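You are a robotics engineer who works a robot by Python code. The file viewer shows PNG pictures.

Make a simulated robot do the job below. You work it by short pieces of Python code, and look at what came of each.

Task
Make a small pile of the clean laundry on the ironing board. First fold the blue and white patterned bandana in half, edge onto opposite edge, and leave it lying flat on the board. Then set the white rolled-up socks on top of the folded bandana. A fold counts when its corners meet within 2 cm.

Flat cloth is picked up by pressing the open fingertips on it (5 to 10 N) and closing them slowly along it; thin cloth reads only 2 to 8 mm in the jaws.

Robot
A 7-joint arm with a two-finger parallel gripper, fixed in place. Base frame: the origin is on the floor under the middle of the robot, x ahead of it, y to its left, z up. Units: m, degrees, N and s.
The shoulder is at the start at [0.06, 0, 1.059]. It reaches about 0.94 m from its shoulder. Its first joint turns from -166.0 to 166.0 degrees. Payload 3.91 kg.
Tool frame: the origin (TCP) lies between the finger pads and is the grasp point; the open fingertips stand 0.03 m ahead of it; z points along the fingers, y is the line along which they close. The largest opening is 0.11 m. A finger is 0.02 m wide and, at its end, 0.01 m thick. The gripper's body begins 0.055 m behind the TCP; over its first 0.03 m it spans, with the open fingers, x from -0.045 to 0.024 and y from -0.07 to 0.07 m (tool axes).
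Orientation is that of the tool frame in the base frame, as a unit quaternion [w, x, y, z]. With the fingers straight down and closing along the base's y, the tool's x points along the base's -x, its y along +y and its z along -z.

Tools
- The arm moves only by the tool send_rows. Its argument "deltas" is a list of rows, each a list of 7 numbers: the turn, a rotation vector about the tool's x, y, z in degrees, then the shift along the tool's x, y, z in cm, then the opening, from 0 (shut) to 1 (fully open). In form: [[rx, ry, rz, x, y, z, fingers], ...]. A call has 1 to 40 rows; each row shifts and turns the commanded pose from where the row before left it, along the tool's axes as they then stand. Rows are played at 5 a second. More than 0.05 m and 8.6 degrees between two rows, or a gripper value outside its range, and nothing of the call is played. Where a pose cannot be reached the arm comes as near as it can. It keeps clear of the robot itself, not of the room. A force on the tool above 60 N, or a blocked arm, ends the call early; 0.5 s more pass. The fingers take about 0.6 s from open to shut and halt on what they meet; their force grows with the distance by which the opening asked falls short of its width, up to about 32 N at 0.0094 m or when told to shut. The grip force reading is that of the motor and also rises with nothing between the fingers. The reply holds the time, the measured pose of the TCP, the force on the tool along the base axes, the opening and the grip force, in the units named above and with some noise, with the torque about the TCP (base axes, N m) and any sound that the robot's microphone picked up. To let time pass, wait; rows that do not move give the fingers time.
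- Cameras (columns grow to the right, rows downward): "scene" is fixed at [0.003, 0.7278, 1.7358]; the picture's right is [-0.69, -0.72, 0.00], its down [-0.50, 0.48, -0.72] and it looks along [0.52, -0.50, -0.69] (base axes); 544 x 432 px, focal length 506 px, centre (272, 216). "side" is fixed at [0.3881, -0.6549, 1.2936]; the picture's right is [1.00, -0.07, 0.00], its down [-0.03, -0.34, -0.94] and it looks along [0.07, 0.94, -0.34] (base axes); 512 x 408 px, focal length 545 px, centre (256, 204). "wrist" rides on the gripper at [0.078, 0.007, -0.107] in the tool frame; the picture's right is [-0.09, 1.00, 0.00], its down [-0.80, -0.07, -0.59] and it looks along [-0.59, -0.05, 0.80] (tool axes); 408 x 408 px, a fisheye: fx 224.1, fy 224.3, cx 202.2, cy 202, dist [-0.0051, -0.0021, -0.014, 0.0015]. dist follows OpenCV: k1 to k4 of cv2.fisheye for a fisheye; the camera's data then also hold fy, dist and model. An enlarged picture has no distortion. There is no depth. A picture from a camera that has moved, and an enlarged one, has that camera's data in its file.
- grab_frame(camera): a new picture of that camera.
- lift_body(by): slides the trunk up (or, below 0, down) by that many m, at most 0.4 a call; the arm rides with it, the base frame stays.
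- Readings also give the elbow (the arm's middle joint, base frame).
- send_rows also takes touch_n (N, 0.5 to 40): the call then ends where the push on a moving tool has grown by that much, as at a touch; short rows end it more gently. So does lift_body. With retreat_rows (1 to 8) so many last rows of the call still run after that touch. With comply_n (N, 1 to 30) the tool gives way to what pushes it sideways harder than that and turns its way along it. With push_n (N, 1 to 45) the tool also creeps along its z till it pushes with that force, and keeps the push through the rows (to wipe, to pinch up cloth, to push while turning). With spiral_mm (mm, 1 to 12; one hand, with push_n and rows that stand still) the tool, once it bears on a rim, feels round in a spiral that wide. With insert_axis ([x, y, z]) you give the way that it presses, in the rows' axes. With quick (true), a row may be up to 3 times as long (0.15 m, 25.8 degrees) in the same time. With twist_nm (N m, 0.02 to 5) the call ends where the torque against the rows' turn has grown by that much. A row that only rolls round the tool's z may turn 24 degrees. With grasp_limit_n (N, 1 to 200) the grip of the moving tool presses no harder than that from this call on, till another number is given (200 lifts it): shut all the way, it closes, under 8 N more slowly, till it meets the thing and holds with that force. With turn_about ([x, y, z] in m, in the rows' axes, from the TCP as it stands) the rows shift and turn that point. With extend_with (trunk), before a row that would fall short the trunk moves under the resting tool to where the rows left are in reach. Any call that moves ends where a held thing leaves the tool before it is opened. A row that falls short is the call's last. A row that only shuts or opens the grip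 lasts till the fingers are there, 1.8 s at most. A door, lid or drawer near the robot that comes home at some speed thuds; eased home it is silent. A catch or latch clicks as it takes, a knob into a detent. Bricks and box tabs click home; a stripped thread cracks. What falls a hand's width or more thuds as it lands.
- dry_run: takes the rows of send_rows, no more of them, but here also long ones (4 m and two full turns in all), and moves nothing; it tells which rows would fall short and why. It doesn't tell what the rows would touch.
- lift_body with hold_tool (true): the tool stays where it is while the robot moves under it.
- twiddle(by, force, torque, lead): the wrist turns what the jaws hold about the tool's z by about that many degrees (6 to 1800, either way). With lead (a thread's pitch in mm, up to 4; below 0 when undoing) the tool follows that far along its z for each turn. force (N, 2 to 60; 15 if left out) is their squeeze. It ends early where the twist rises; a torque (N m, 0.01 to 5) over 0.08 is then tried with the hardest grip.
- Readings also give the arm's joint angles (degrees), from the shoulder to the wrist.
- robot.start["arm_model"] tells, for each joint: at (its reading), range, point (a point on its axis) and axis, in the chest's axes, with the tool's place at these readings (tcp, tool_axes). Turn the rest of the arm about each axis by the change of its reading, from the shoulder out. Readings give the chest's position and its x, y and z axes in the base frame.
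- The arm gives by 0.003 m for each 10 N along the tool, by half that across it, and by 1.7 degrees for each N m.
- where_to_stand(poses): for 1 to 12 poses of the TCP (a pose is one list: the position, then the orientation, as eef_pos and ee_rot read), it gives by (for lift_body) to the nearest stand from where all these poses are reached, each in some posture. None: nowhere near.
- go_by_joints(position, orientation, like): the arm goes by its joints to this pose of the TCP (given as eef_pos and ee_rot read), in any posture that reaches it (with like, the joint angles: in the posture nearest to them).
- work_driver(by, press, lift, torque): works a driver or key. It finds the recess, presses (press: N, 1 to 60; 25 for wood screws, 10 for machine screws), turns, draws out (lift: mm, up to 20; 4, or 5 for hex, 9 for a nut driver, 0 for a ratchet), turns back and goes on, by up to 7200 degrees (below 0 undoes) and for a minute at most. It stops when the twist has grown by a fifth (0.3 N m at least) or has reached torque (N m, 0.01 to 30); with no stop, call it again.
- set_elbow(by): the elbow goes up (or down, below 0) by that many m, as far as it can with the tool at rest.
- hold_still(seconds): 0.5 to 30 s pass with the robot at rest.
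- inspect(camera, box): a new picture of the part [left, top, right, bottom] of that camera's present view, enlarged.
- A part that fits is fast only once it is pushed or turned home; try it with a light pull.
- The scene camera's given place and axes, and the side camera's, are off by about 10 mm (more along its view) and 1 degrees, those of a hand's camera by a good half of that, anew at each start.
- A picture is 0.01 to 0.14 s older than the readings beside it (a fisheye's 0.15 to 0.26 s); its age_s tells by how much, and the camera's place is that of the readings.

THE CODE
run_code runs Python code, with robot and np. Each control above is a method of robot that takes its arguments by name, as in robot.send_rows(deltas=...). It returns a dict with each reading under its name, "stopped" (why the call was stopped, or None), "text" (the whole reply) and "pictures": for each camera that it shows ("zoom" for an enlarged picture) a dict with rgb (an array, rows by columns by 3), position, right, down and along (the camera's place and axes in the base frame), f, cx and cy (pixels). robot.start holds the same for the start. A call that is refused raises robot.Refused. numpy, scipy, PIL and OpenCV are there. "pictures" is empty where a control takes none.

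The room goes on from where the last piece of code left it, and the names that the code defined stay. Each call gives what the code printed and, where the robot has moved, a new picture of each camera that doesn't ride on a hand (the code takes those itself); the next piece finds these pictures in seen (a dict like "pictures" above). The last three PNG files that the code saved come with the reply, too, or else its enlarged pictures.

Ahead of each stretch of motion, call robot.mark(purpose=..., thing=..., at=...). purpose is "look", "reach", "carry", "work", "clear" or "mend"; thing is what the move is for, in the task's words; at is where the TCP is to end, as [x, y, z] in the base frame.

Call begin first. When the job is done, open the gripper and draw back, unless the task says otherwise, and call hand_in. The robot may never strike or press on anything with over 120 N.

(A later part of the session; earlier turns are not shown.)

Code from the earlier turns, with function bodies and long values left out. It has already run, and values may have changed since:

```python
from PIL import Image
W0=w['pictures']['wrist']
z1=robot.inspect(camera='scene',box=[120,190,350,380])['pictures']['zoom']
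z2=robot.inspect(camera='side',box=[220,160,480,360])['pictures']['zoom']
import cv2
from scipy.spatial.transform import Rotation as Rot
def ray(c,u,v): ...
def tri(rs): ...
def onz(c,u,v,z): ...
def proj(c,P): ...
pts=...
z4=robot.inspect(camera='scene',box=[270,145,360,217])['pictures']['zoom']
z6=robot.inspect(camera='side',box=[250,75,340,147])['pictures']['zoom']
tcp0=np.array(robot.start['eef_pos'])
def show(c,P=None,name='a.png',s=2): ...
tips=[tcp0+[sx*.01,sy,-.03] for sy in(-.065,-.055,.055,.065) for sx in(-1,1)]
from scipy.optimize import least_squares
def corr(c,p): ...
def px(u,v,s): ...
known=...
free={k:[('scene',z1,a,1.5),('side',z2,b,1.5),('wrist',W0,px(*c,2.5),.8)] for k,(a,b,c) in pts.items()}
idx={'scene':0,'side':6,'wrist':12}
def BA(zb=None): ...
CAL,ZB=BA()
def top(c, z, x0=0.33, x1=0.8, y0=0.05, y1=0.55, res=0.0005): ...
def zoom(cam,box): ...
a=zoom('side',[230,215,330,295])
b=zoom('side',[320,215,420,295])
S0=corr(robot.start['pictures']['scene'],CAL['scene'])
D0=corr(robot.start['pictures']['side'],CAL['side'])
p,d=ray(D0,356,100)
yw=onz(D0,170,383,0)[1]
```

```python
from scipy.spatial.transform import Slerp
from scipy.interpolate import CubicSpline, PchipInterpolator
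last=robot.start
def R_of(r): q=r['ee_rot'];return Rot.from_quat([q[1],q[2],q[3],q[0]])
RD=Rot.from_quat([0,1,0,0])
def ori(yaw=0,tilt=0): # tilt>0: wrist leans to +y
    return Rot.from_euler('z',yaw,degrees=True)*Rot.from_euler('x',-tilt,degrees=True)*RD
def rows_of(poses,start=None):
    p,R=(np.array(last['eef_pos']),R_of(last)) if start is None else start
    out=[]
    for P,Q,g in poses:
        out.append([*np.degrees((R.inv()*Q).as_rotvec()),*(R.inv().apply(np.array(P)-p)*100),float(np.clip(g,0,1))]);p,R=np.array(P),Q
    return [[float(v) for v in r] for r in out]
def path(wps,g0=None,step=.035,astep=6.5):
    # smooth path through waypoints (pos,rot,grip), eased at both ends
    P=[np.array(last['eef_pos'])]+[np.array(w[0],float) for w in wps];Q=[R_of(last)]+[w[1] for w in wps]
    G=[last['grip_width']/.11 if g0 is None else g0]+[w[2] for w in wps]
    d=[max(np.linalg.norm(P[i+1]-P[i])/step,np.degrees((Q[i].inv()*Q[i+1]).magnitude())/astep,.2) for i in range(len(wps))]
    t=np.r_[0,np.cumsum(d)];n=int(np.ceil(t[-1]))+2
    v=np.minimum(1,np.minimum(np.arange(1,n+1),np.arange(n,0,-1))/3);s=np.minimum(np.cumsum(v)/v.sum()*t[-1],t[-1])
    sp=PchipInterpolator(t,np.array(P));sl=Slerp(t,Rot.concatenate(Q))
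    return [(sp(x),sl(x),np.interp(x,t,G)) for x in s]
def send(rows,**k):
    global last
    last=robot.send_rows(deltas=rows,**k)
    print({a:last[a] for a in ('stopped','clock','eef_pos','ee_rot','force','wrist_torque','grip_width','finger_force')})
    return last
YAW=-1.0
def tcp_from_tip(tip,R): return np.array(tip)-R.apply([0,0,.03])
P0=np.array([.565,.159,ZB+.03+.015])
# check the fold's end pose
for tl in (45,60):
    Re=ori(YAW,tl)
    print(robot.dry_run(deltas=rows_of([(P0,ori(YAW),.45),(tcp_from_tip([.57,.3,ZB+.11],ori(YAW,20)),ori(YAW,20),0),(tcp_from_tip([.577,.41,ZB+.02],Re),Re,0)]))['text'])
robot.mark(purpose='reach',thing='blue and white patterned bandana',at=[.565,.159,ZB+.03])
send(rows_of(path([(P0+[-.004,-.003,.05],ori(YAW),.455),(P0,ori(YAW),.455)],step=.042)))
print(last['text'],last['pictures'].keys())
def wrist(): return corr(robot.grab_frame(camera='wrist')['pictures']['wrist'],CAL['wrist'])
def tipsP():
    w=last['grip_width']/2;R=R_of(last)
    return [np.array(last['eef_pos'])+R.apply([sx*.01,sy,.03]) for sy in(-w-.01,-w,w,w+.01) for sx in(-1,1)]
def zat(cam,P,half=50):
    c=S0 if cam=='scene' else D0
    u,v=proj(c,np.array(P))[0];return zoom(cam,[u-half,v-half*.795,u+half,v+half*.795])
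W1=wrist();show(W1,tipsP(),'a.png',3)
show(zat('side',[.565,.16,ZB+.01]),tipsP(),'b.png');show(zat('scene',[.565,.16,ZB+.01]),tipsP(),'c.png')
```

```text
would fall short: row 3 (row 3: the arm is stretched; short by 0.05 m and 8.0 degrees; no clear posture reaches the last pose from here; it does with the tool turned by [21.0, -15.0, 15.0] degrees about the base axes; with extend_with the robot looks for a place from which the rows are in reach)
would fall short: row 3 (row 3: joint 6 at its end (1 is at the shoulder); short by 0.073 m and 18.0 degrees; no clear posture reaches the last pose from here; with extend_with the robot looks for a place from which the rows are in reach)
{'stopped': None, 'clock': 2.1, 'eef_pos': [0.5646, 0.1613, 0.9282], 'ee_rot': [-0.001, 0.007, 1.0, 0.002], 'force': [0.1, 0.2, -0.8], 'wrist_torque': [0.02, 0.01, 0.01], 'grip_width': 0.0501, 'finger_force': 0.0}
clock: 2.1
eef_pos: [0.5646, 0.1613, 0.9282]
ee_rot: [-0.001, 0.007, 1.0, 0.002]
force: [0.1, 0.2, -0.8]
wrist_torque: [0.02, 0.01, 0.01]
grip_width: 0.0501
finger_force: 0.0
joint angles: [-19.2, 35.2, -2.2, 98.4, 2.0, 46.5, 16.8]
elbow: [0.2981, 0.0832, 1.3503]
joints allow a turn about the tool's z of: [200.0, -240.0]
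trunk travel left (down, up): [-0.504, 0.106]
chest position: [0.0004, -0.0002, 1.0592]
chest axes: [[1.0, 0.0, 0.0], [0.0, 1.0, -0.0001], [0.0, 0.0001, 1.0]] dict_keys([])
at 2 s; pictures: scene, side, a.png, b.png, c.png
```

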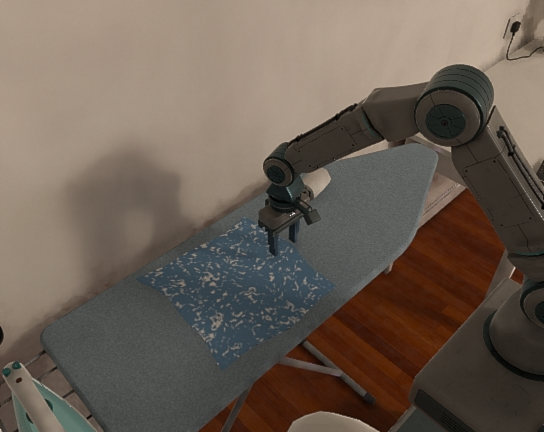

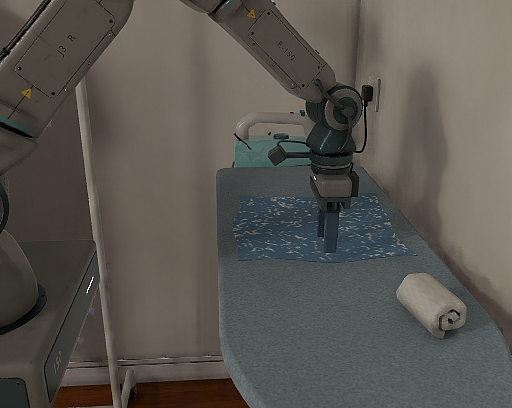

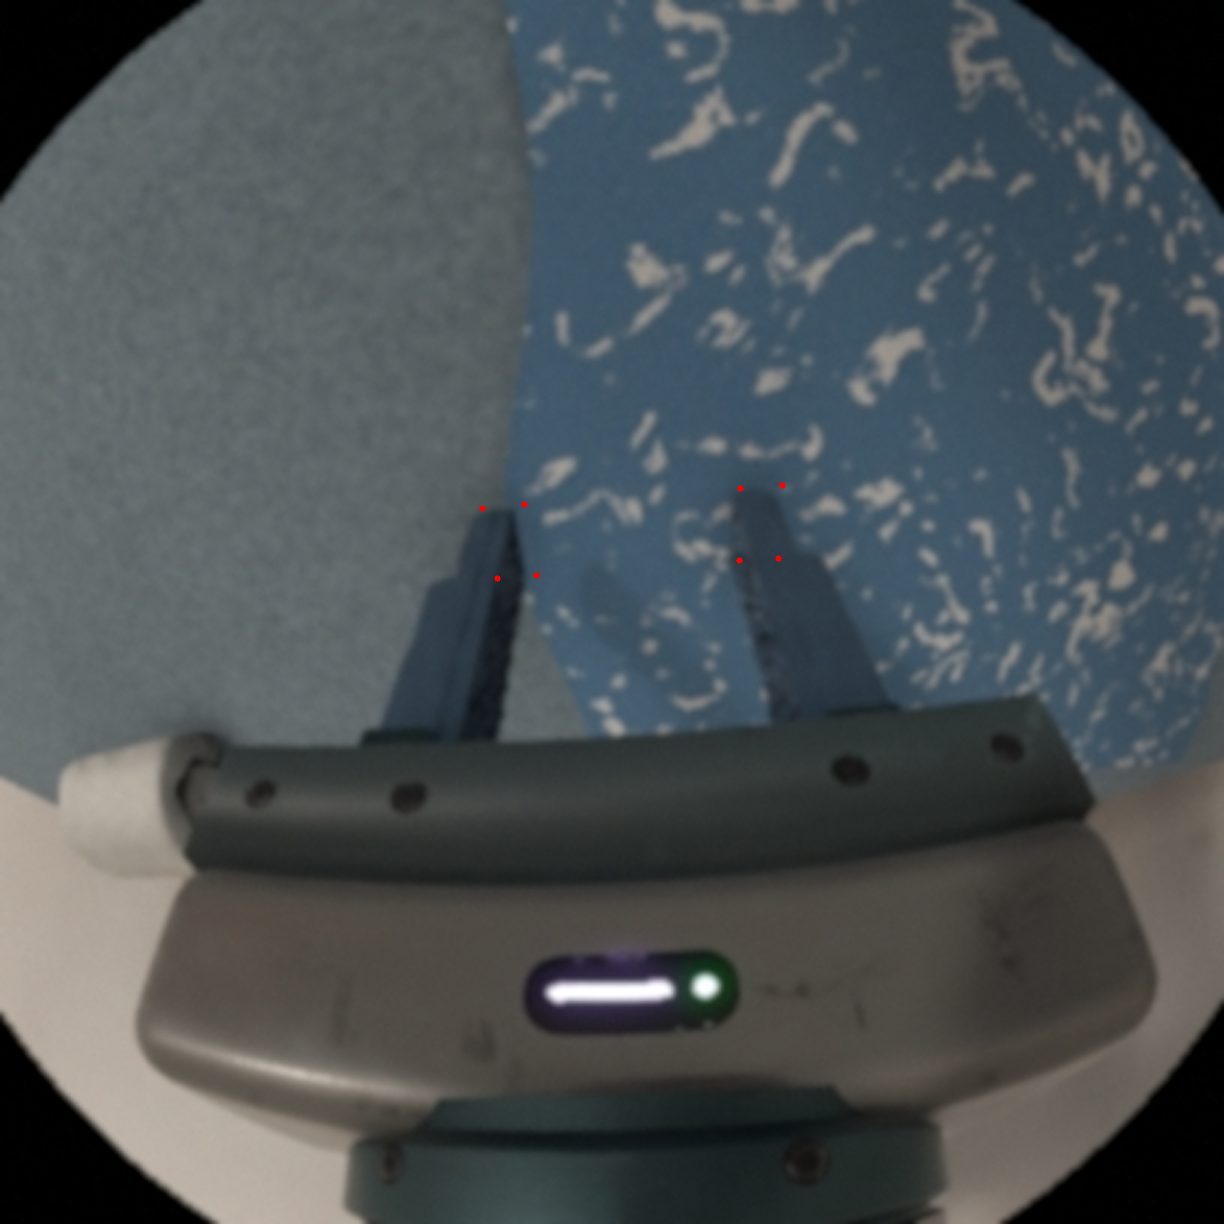

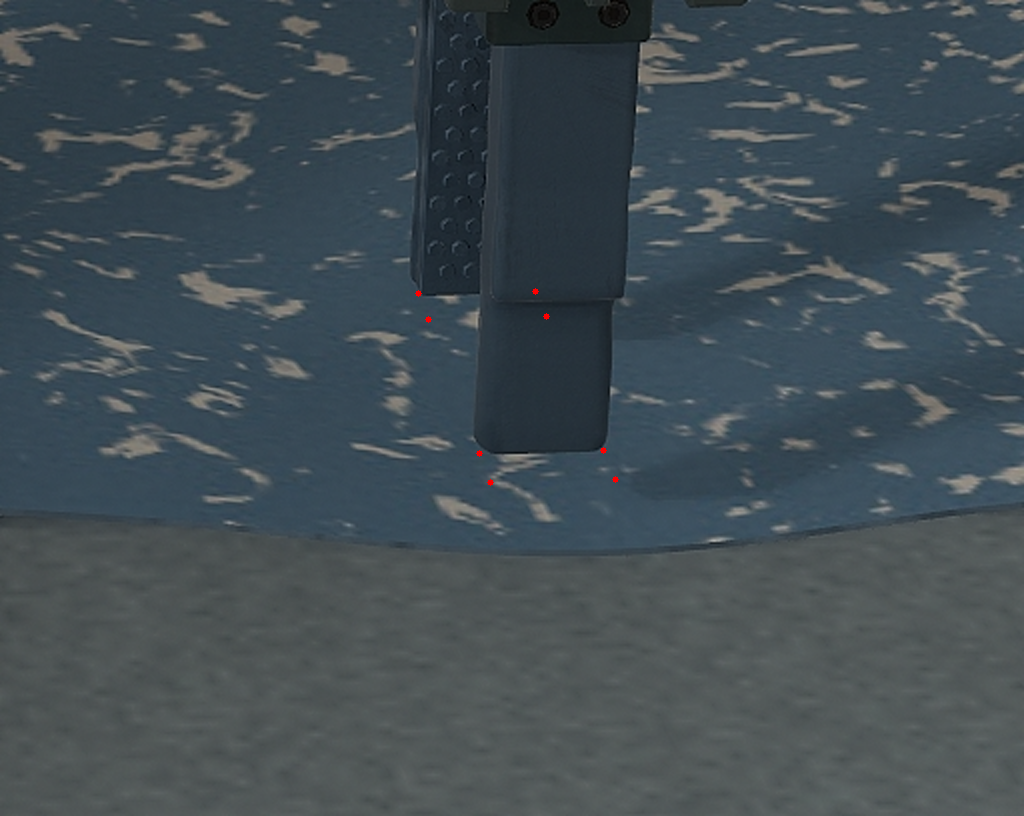

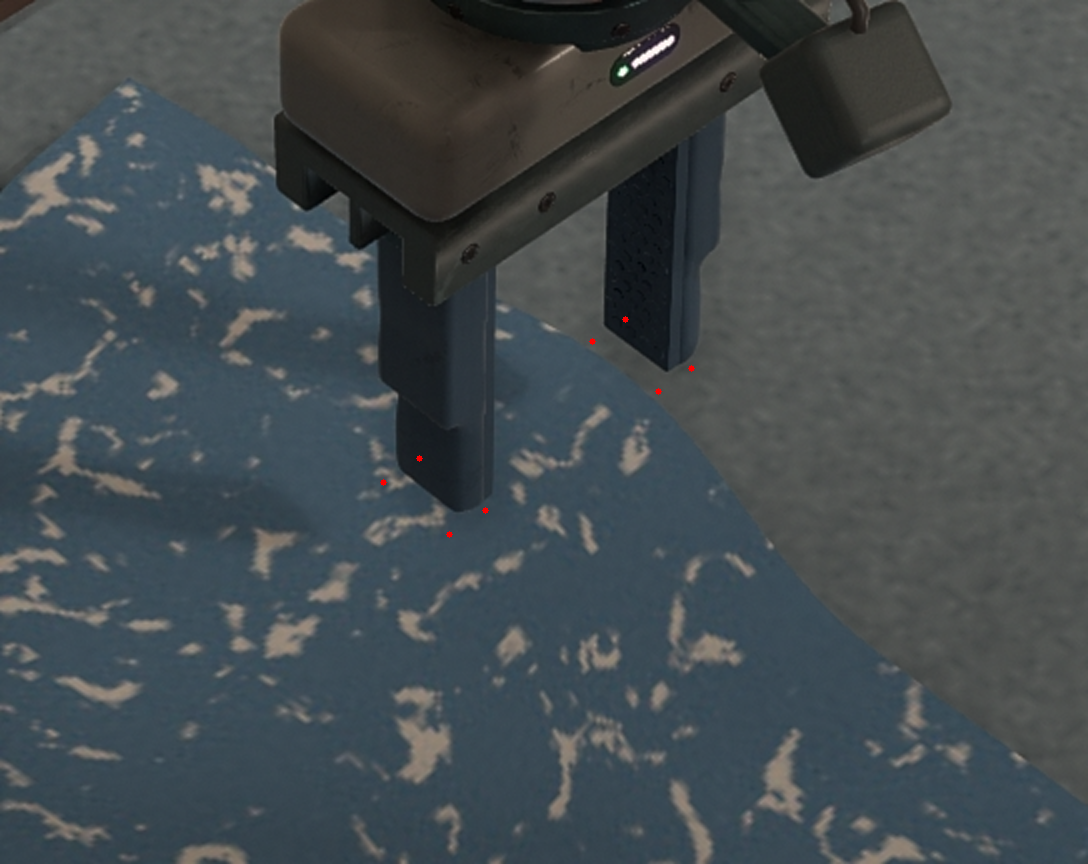

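```python
def rawz(cam,P,half=50):
    c=S0 if cam=='scene' else D0
    u,v=proj(c,np.array(P))[0];return robot.inspect(camera=cam,box=[int(round(b)) for b in [u-half,v-half*.795,u+half,v+half*.795]])['pictures']['zoom']
zs=rawz('side',[.565,.16,ZB+.01]);zc=rawz('scene',[.565,.16,ZB+.01]);W1r=robot.grab_frame(camera='wrist')['pictures']['wrist']
t1=np.array(last['eef_pos']);R1=R_of(last)
T=lambda x,y:t1+R1.apply([-x,y,.03])
known+=[('side',zs,px(423,295,2),T(-.01,.025),2),('side',zs,px(547,452,2),T(0,-.033),2),
('scene',zc,px(605,326,2),T(.01,-.025),2),('scene',zc,px(668,371,2),T(-.01,-.025),2),('scene',zc,px(492,496,2),T(-.01,.025),2),
('wrist',W1r,px(514,510,3),T(-.01,-.025),1),('wrist',W1r,px(735,493,3),T(-.01,.025),1)]
CAL,ZB=BA()
# pattern matches between the views
def gray(c):
    xs=np.arange(.80,.33,-.0005);ys=np.arange(.55,.05,-.0005);X,Y=np.meshgrid(xs,ys,indexing='ij')
    uv=proj(c,np.stack([X.ravel(),Y.ravel(),np.full(X.size,ZB)],1)).astype(np.float32)
    return cv2.GaussianBlur(cv2.remap(np.ascontiguousarray(c['rgb'][...,0]),uv[:,0].reshape(X.shape),uv[:,1].reshape(X.shape),cv2.INTER_CUBIC),(0,0),2)
views=[('scene',z1,1.),('side',z2,1.),('wrist',W0,.7),('wrist',W1r,1.5)]
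G=[gray(corr(c,CAL[n])) for n,c,s in views]
for i,(x,y) in enumerate([(.56,.16),(.57,.225),(.53,.23),(.51,.18),(.47,.2),(.53,.29),(.45,.26),(.52,.39),(.65,.16),(.56,.34)]):
    r,cc=int(round((.8-x)/.0005)),int(round((.55-y)/.0005));t=G[0][r-36:r+37,cc-36:cc+37];ob=[]
    for (n,c,s),g in zip(views,G):
        m=cv2.matchTemplate(g[r-66:r+67,cc-66:cc+67],t,cv2.TM_CCOEFF_NORMED);_,mx,_,(u,v)=cv2.minMaxLoc(m)
        if mx>.65: ob.append((n,c,tuple(proj(corr(c,CAL[n]),np.array([x-(v-30)*.0005,y-(u-30)*.0005,ZB]))[0]),s))
    free['m%d'%i]=ob
CAL,ZB=BA()
S0=corr(robot.start['pictures']['scene'],CAL['scene']);D0=corr(robot.start['pictures']['side'],CAL['side'])
W1=corr(W1r,CAL['wrist'])
print('edge',onz(W1,*px(507,490,3),ZB),onz(corr(zs,CAL['side']),*px(560,551,2),ZB))
for y,tl in((.385,30),(.385,35),(.36,40),(.35,45),(.33,45),(.33,50),(.31,55)):
    Re=ori(YAW,tl)
    print(y,tl,robot.dry_run(deltas=rows_of([(tcp_from_tip([.57,.25,ZB+.11],ori(YAW,20)),ori(YAW,20),0),(tcp_from_tip([.575,y,ZB+.015],Re),Re,0)]))['text'][:110])
```

```text
cost 18.989592695129566 z 0.8788590151361574 +- 0.0008981049800055658 maxres 2.4067989614572696
scene [ 0.3161 -0.5397 -0.1553] [ 0.0019 -0.0081 -0.0039]
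side [-1.5663 -0.1699  0.0305] [-0.0014 -0.0038 -0.0105]
wrist [-0.098  -0.1109 -0.0395] [-0.0043 -0.0027 -0.0013]
A [0.7326 0.4519] [0.0017 0.0018]
B [0.7176 0.144 ] [0.0013 0.0014]
C [0.4141 0.1492] [0.0009 0.0012]
D [0.4291 0.4543] [0.0015 0.0018]
cost 27.42411690844192 z 0.8791095659534243 +- 0.000556171310032562 maxres 2.672319801382855
scene [ 0.2457 -0.5146 -0.1697] [ 0.0019 -0.0095 -0.001 ]
side [-1.6273 -0.033  -0.02  ] [-0.0032 -0.0045 -0.0102]
wrist [-0.2938 -0.1327 -0.0289] [-0.004  -0.0032 -0.0029]
A [0.7328 0.451 ] [0.0017 0.0017]
B [0.718  0.1437] [0.0012 0.0013]
C [0.4143 0.1491] [0.0009 0.0011]
D [0.4296 0.4534] [0.0014 0.0017]
m0 [0.5593 0.1594] [0.0007 0.0007]
m1 [0.5693 0.2239] [0.0007 0.0008]
m2 [0.5297 0.229 ] [0.0007 0.0008]
m3 [0.5094 0.1794] [0.0006 0.0007]
edge [0.5587 0.1299 0.8791] [0.5683 0.1295 0.8791]
0.385 30 every row is in reach
0.385 35 every row is in reach
0.36 40 every row is in reach
0.35 45 every row is in reach
0.33 45 every row is in reach
0.33 50 every row is in reach
0.31 55 every row is in reach
at 2 s; pictures: scene, side, 018_zoom.png, 019_zoom.png
```

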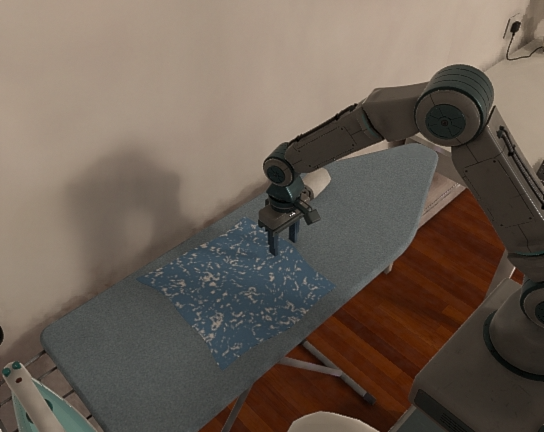

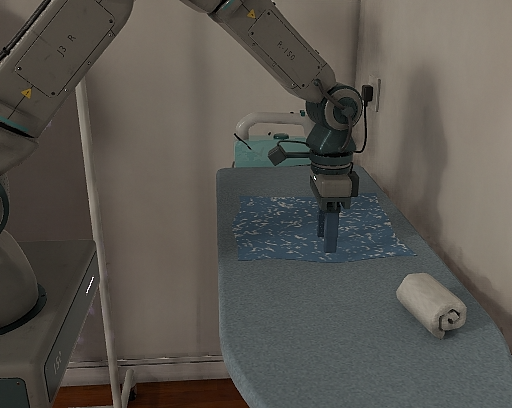

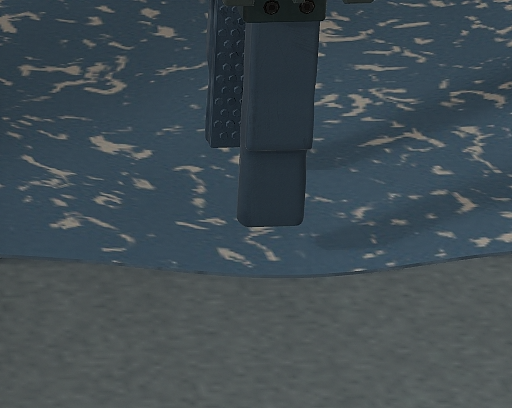

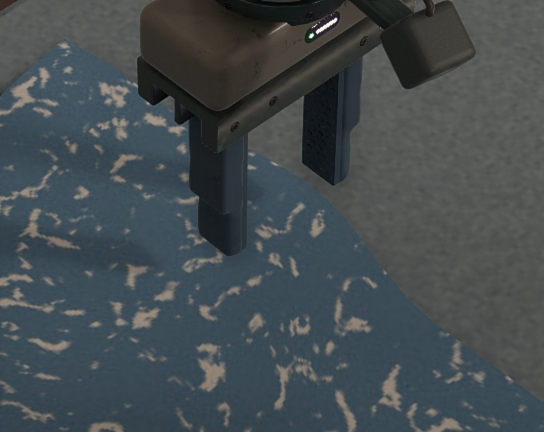

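```python
def line(P,R,g,n,g0=None):
    p=np.array(last['eef_pos']);sl=Slerp([0,1],Rot.concatenate([R_of(last),R]));g0=g if g0 is None else g0
    return [(p+(np.array(P)-p)*k/n,sl(k/n),g0+(g-g0)*k/n) for k in range(1,n+1)]
robot.mark(purpose='reach',thing='blue and white patterned bandana',at=[.566,.162,ZB+.03])
ps=line([.566,.162,ZB+.037],ori(YAW),.455,3)+[(np.array([.566,.162,ZB+.037-.002*k]),ori(YAW),.455) for k in range(1,8)]
send(rows_of(ps),touch_n=3)
if last['stopped']:
    send([[0,0,0,0,0,0,.455]]*2+[[0,0,0,0,0,0,float(g)] for g in np.linspace(.455,0,13)[1:]]+[[0,0,0,0,0,0,0]],push_n=7)
def look(P,hs=110,hc=130):
    global Wn,Zs,Zc
    Wn=wrist();Zs=zat('side',P,hs);Zc=zat('scene',P,hc)
    show(Wn,None,'a.png',3);show(Zs,None,'b.png');show(Zc,None,'c.png')
look([.57,.27,ZB])
```

```text
{'stopped': "stopped in row 9: the force on the tool changed by as much as was asked; the commanded pose now lies on the row's line, as far along as the tool got", 'clock': 4.4, 'eef_pos': [0.5664, 0.1621, 0.9115], 'ee_rot': [0.002, 0.011, 1.0, -0.002], 'force': [0.0, -0.8, 2.1], 'wrist_torque': [-0.02, 0.02, 0.0], 'grip_width': 0.0501, 'finger_force': 0.0}
{'stopped': None, 'clock': 9.4, 'eef_pos': [0.5671, 0.1623, 0.9116], 'ee_rot': [0.004, 0.011, 1.0, -0.001], 'force': [1.1, 0.2, 6.7], 'wrist_torque': [0.04, -0.07, 0.02], 'grip_width': 0.0078, 'finger_force': 21.4}
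at 9 s; pictures: scene, side, a.png, b.png, c.png
```

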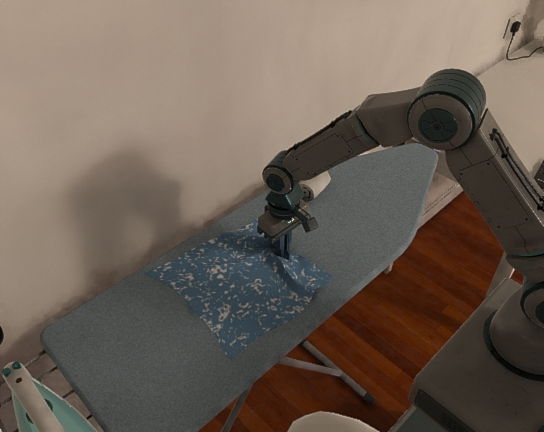

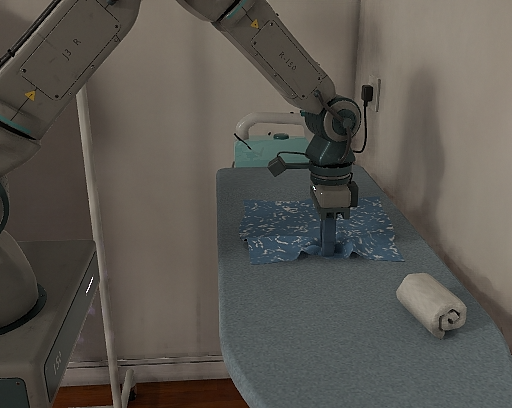

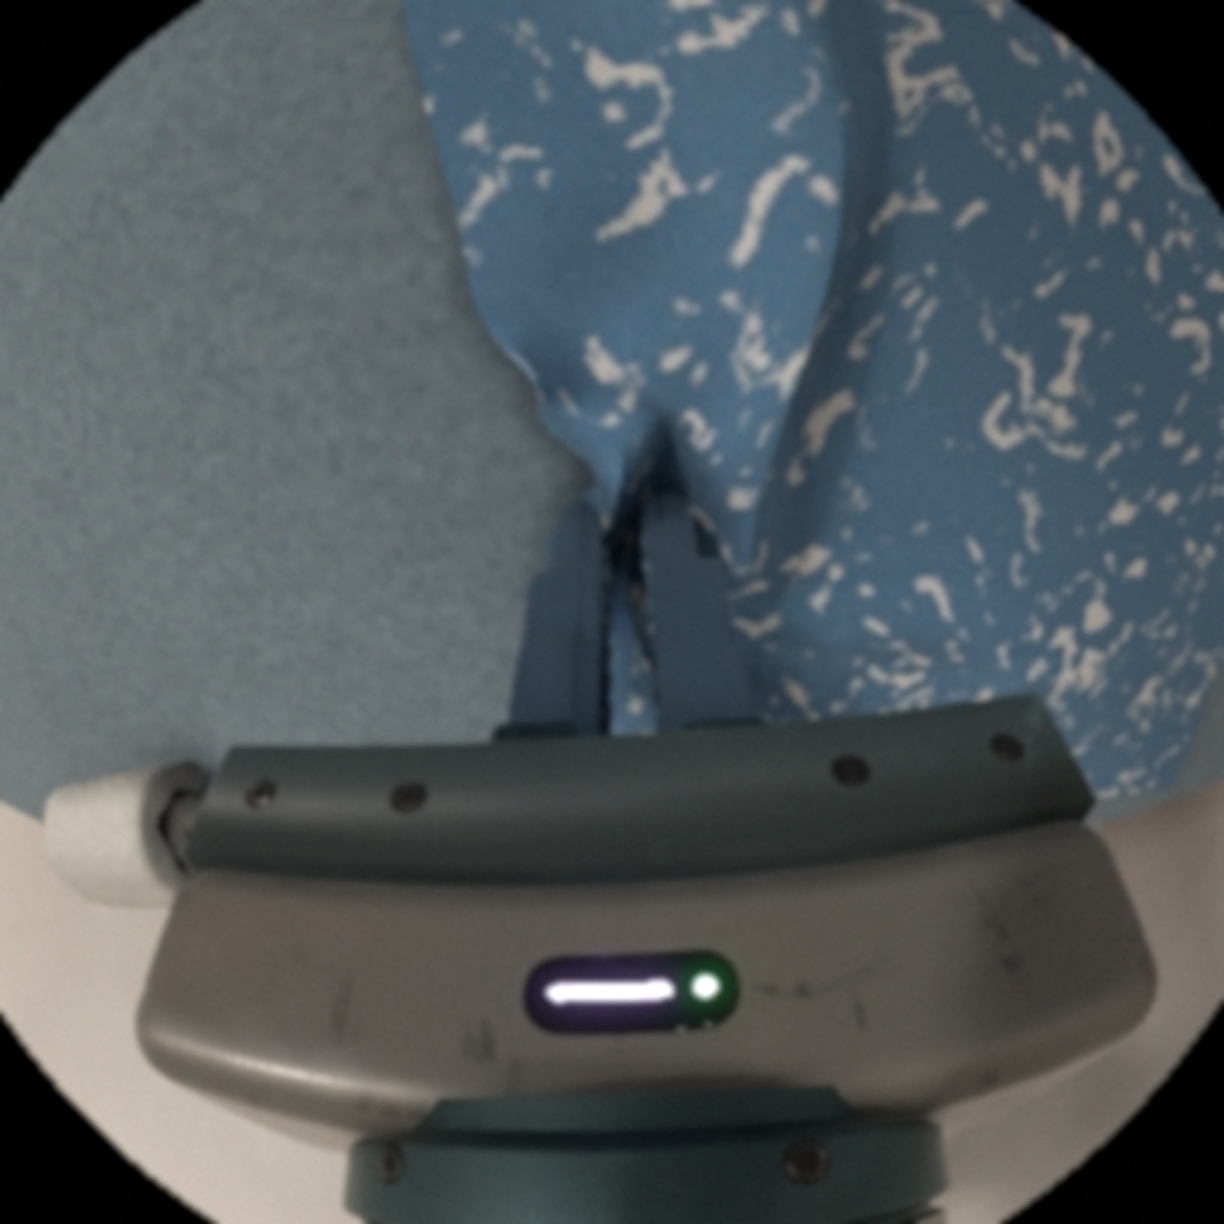

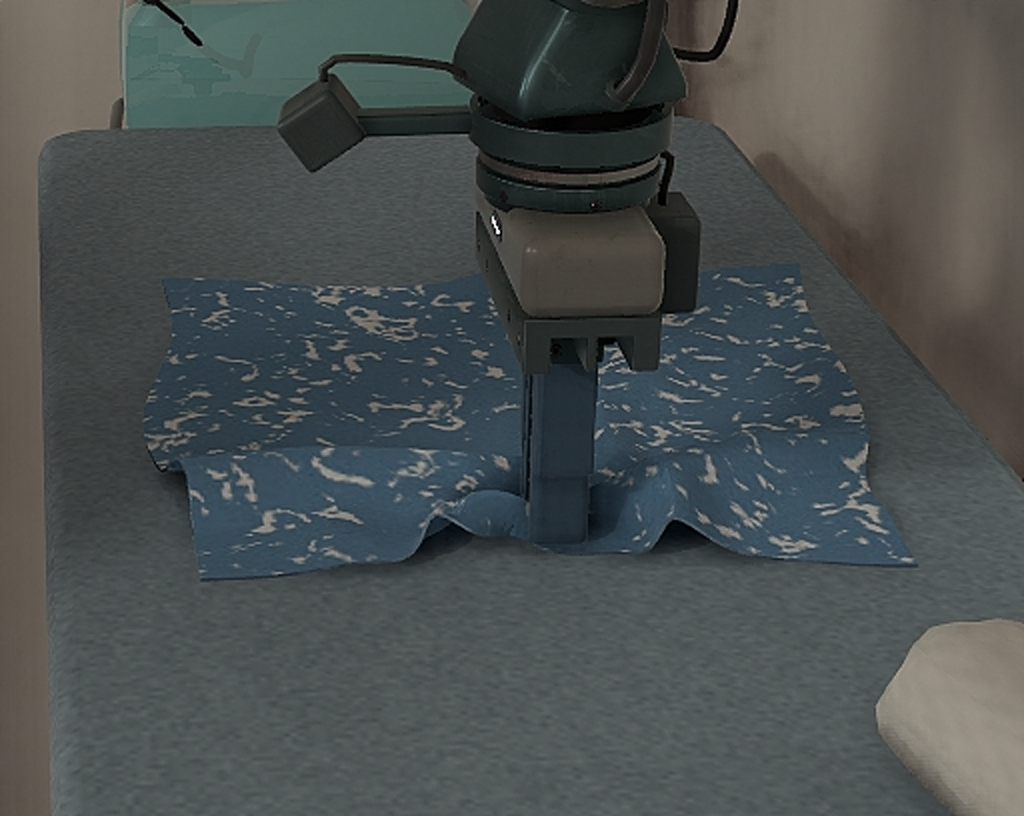

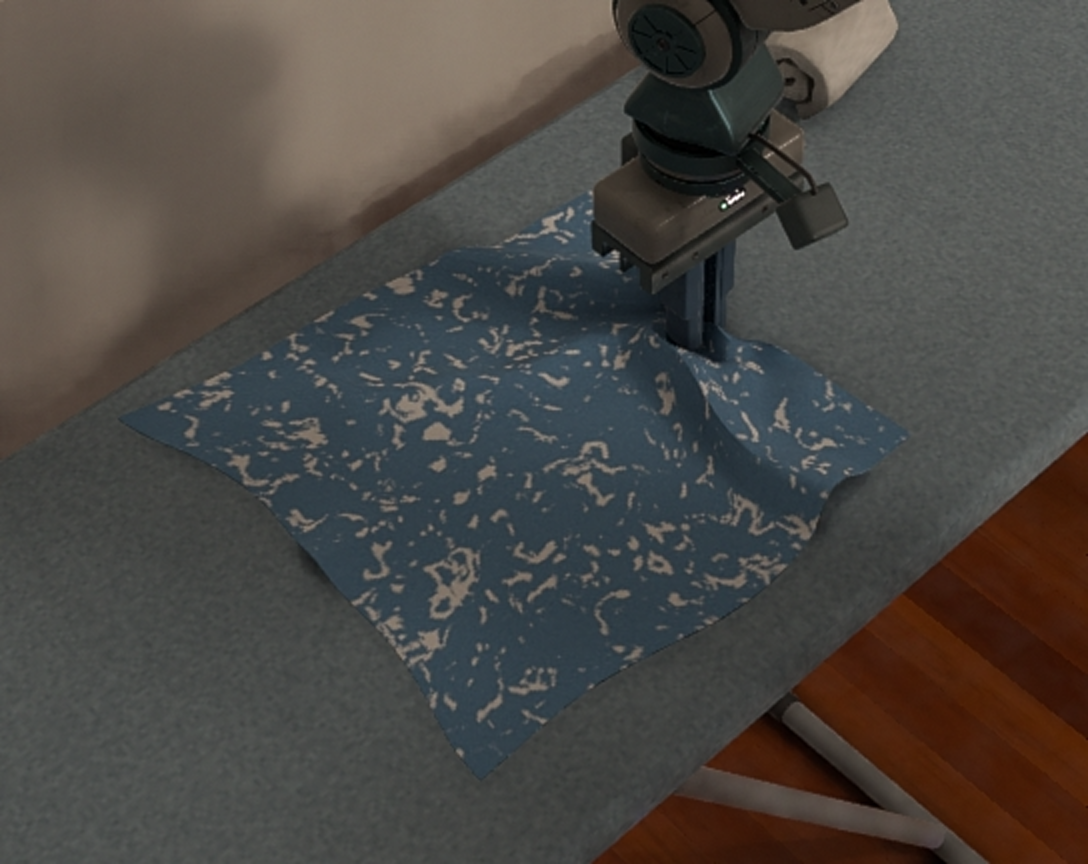

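```python
ZT=.880
def wp(x,y,h,tl,g=0,yaw=None):
    R=ori(YAW if yaw is None else yaw,tl);return (tcp_from_tip([x,y,ZT+h],R),R,g)
ws=[wp(.567,.162,.04,0),wp(.568,.172,.09,5),wp(.569,.195,.12,15)]
robot.mark(purpose='work',thing='blue and white patterned bandana',at=[float(v) for v in ws[-1][0]])
send(rows_of(path(ws,g0=0,step=.014)))
look([.57,.25,ZB+.04])
```

```text
{'stopped': None, 'clock': 12.3, 'eef_pos': [0.5685, 0.2035, 1.0243], 'ee_rot': [-0.004, 0.007, 0.991, -0.133], 'force': [-0.5, 0.7, -0.1], 'wrist_torque': [0.01, -0.02, 0.0], 'grip_width': 0.0069, 'finger_force': 19.3}
at 13 s; pictures: scene, side, a.png, b.png, c.png
```

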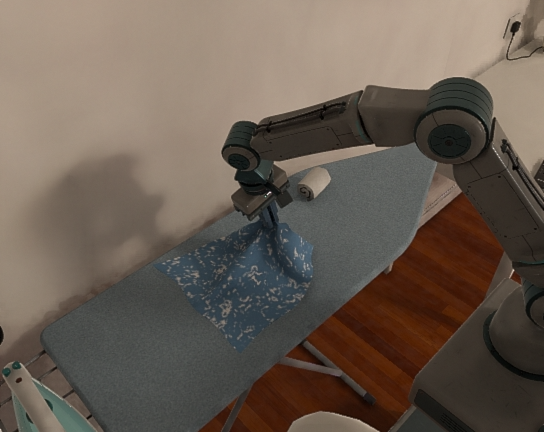

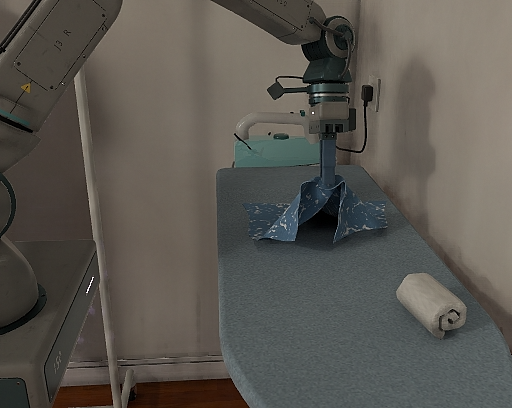

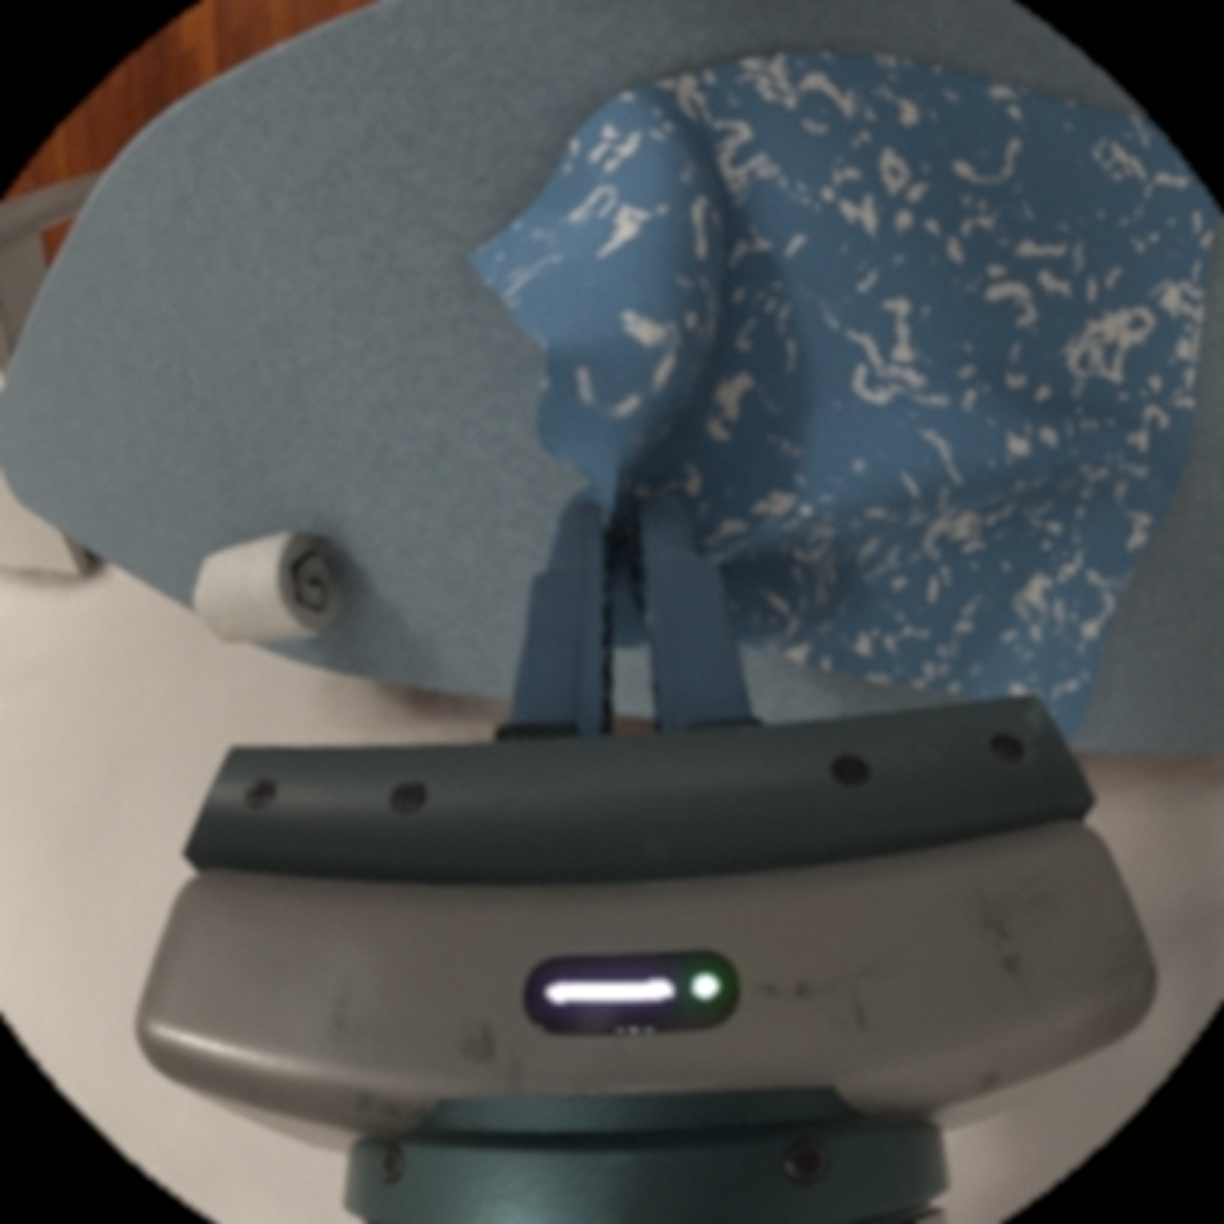

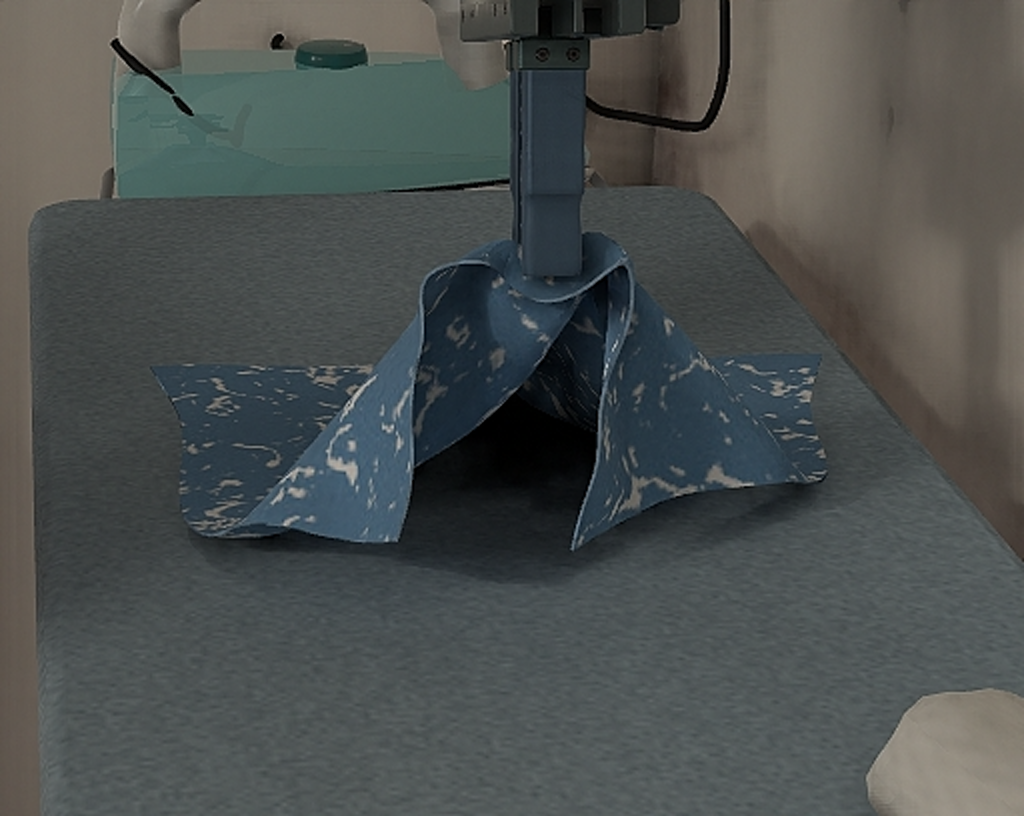

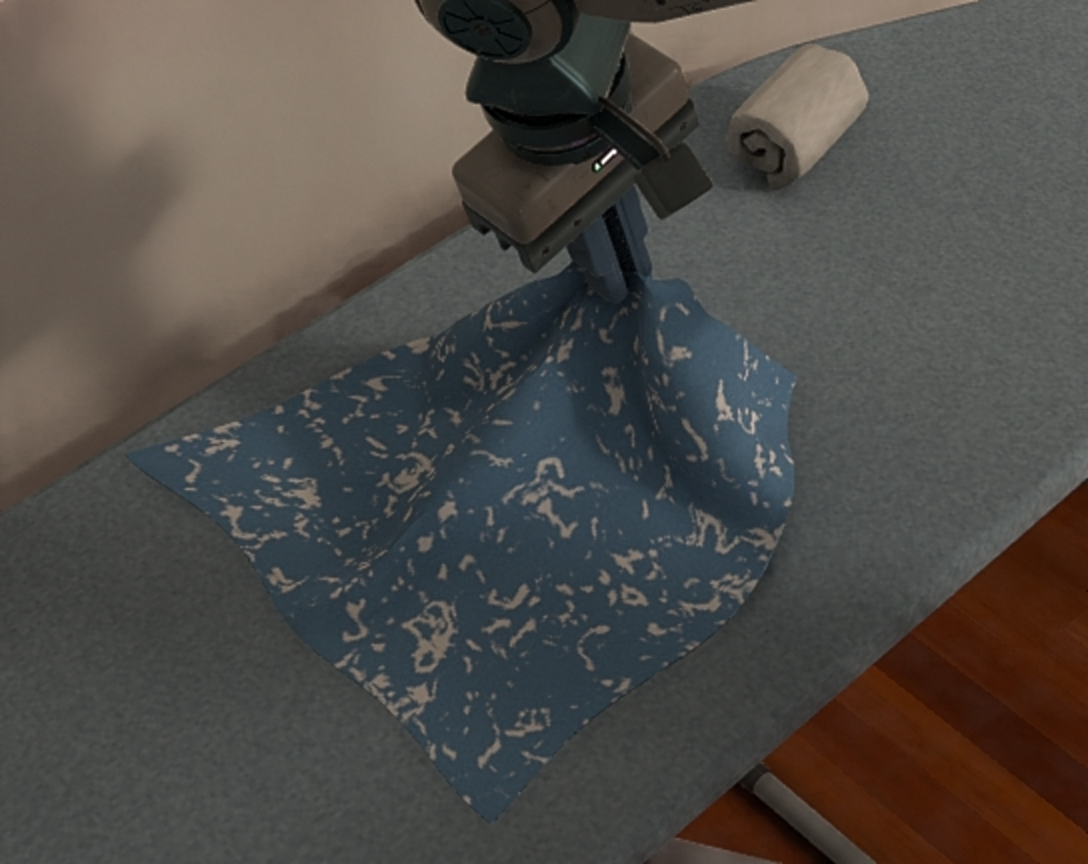

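```python
import time,os,shutil
print(os.cpu_count(), [shutil.which(c) for c in('gcc','g++','cc','clang')])
print('C',tri([ray(Zs,*px(399,541,2)),ray(Zc,*px(797,381,2)),ray(Wn,*px(468,258,3))]))
print('A',tri([ray(Zs,*px(822,354,2)),ray(Zc,*px(126,457,2))]))
print('D',tri([ray(Zs,*px(151,367,2)),ray(Zc,*px(491,823,2))]))
for z in (.88,.89,.90,.91): print('B?',onz(Zs,*px(572,549,2),z))
obs1=(Zs,Zc,Wn)
Image.fromarray(top(Zc,ZB)).save('a.png')
```

```text
2 [None, None, None, None]
C (array([0.5057, 0.1275, 0.9203]), [0.0015, 0.0024, 0.0011])
A (array([0.7422, 0.401 , 0.8778]), [0.0007, 0.0007])
D (array([0.4341, 0.4055, 0.879 ]), [0.0001, 0.0001])
B? [0.5851 0.2018 0.88  ]
B? [0.5803 0.1813 0.89  ]
B? [0.5755 0.1608 0.9   ]
B? [0.5708 0.1402 0.91  ]
at 13 s; pictures: a.png
```

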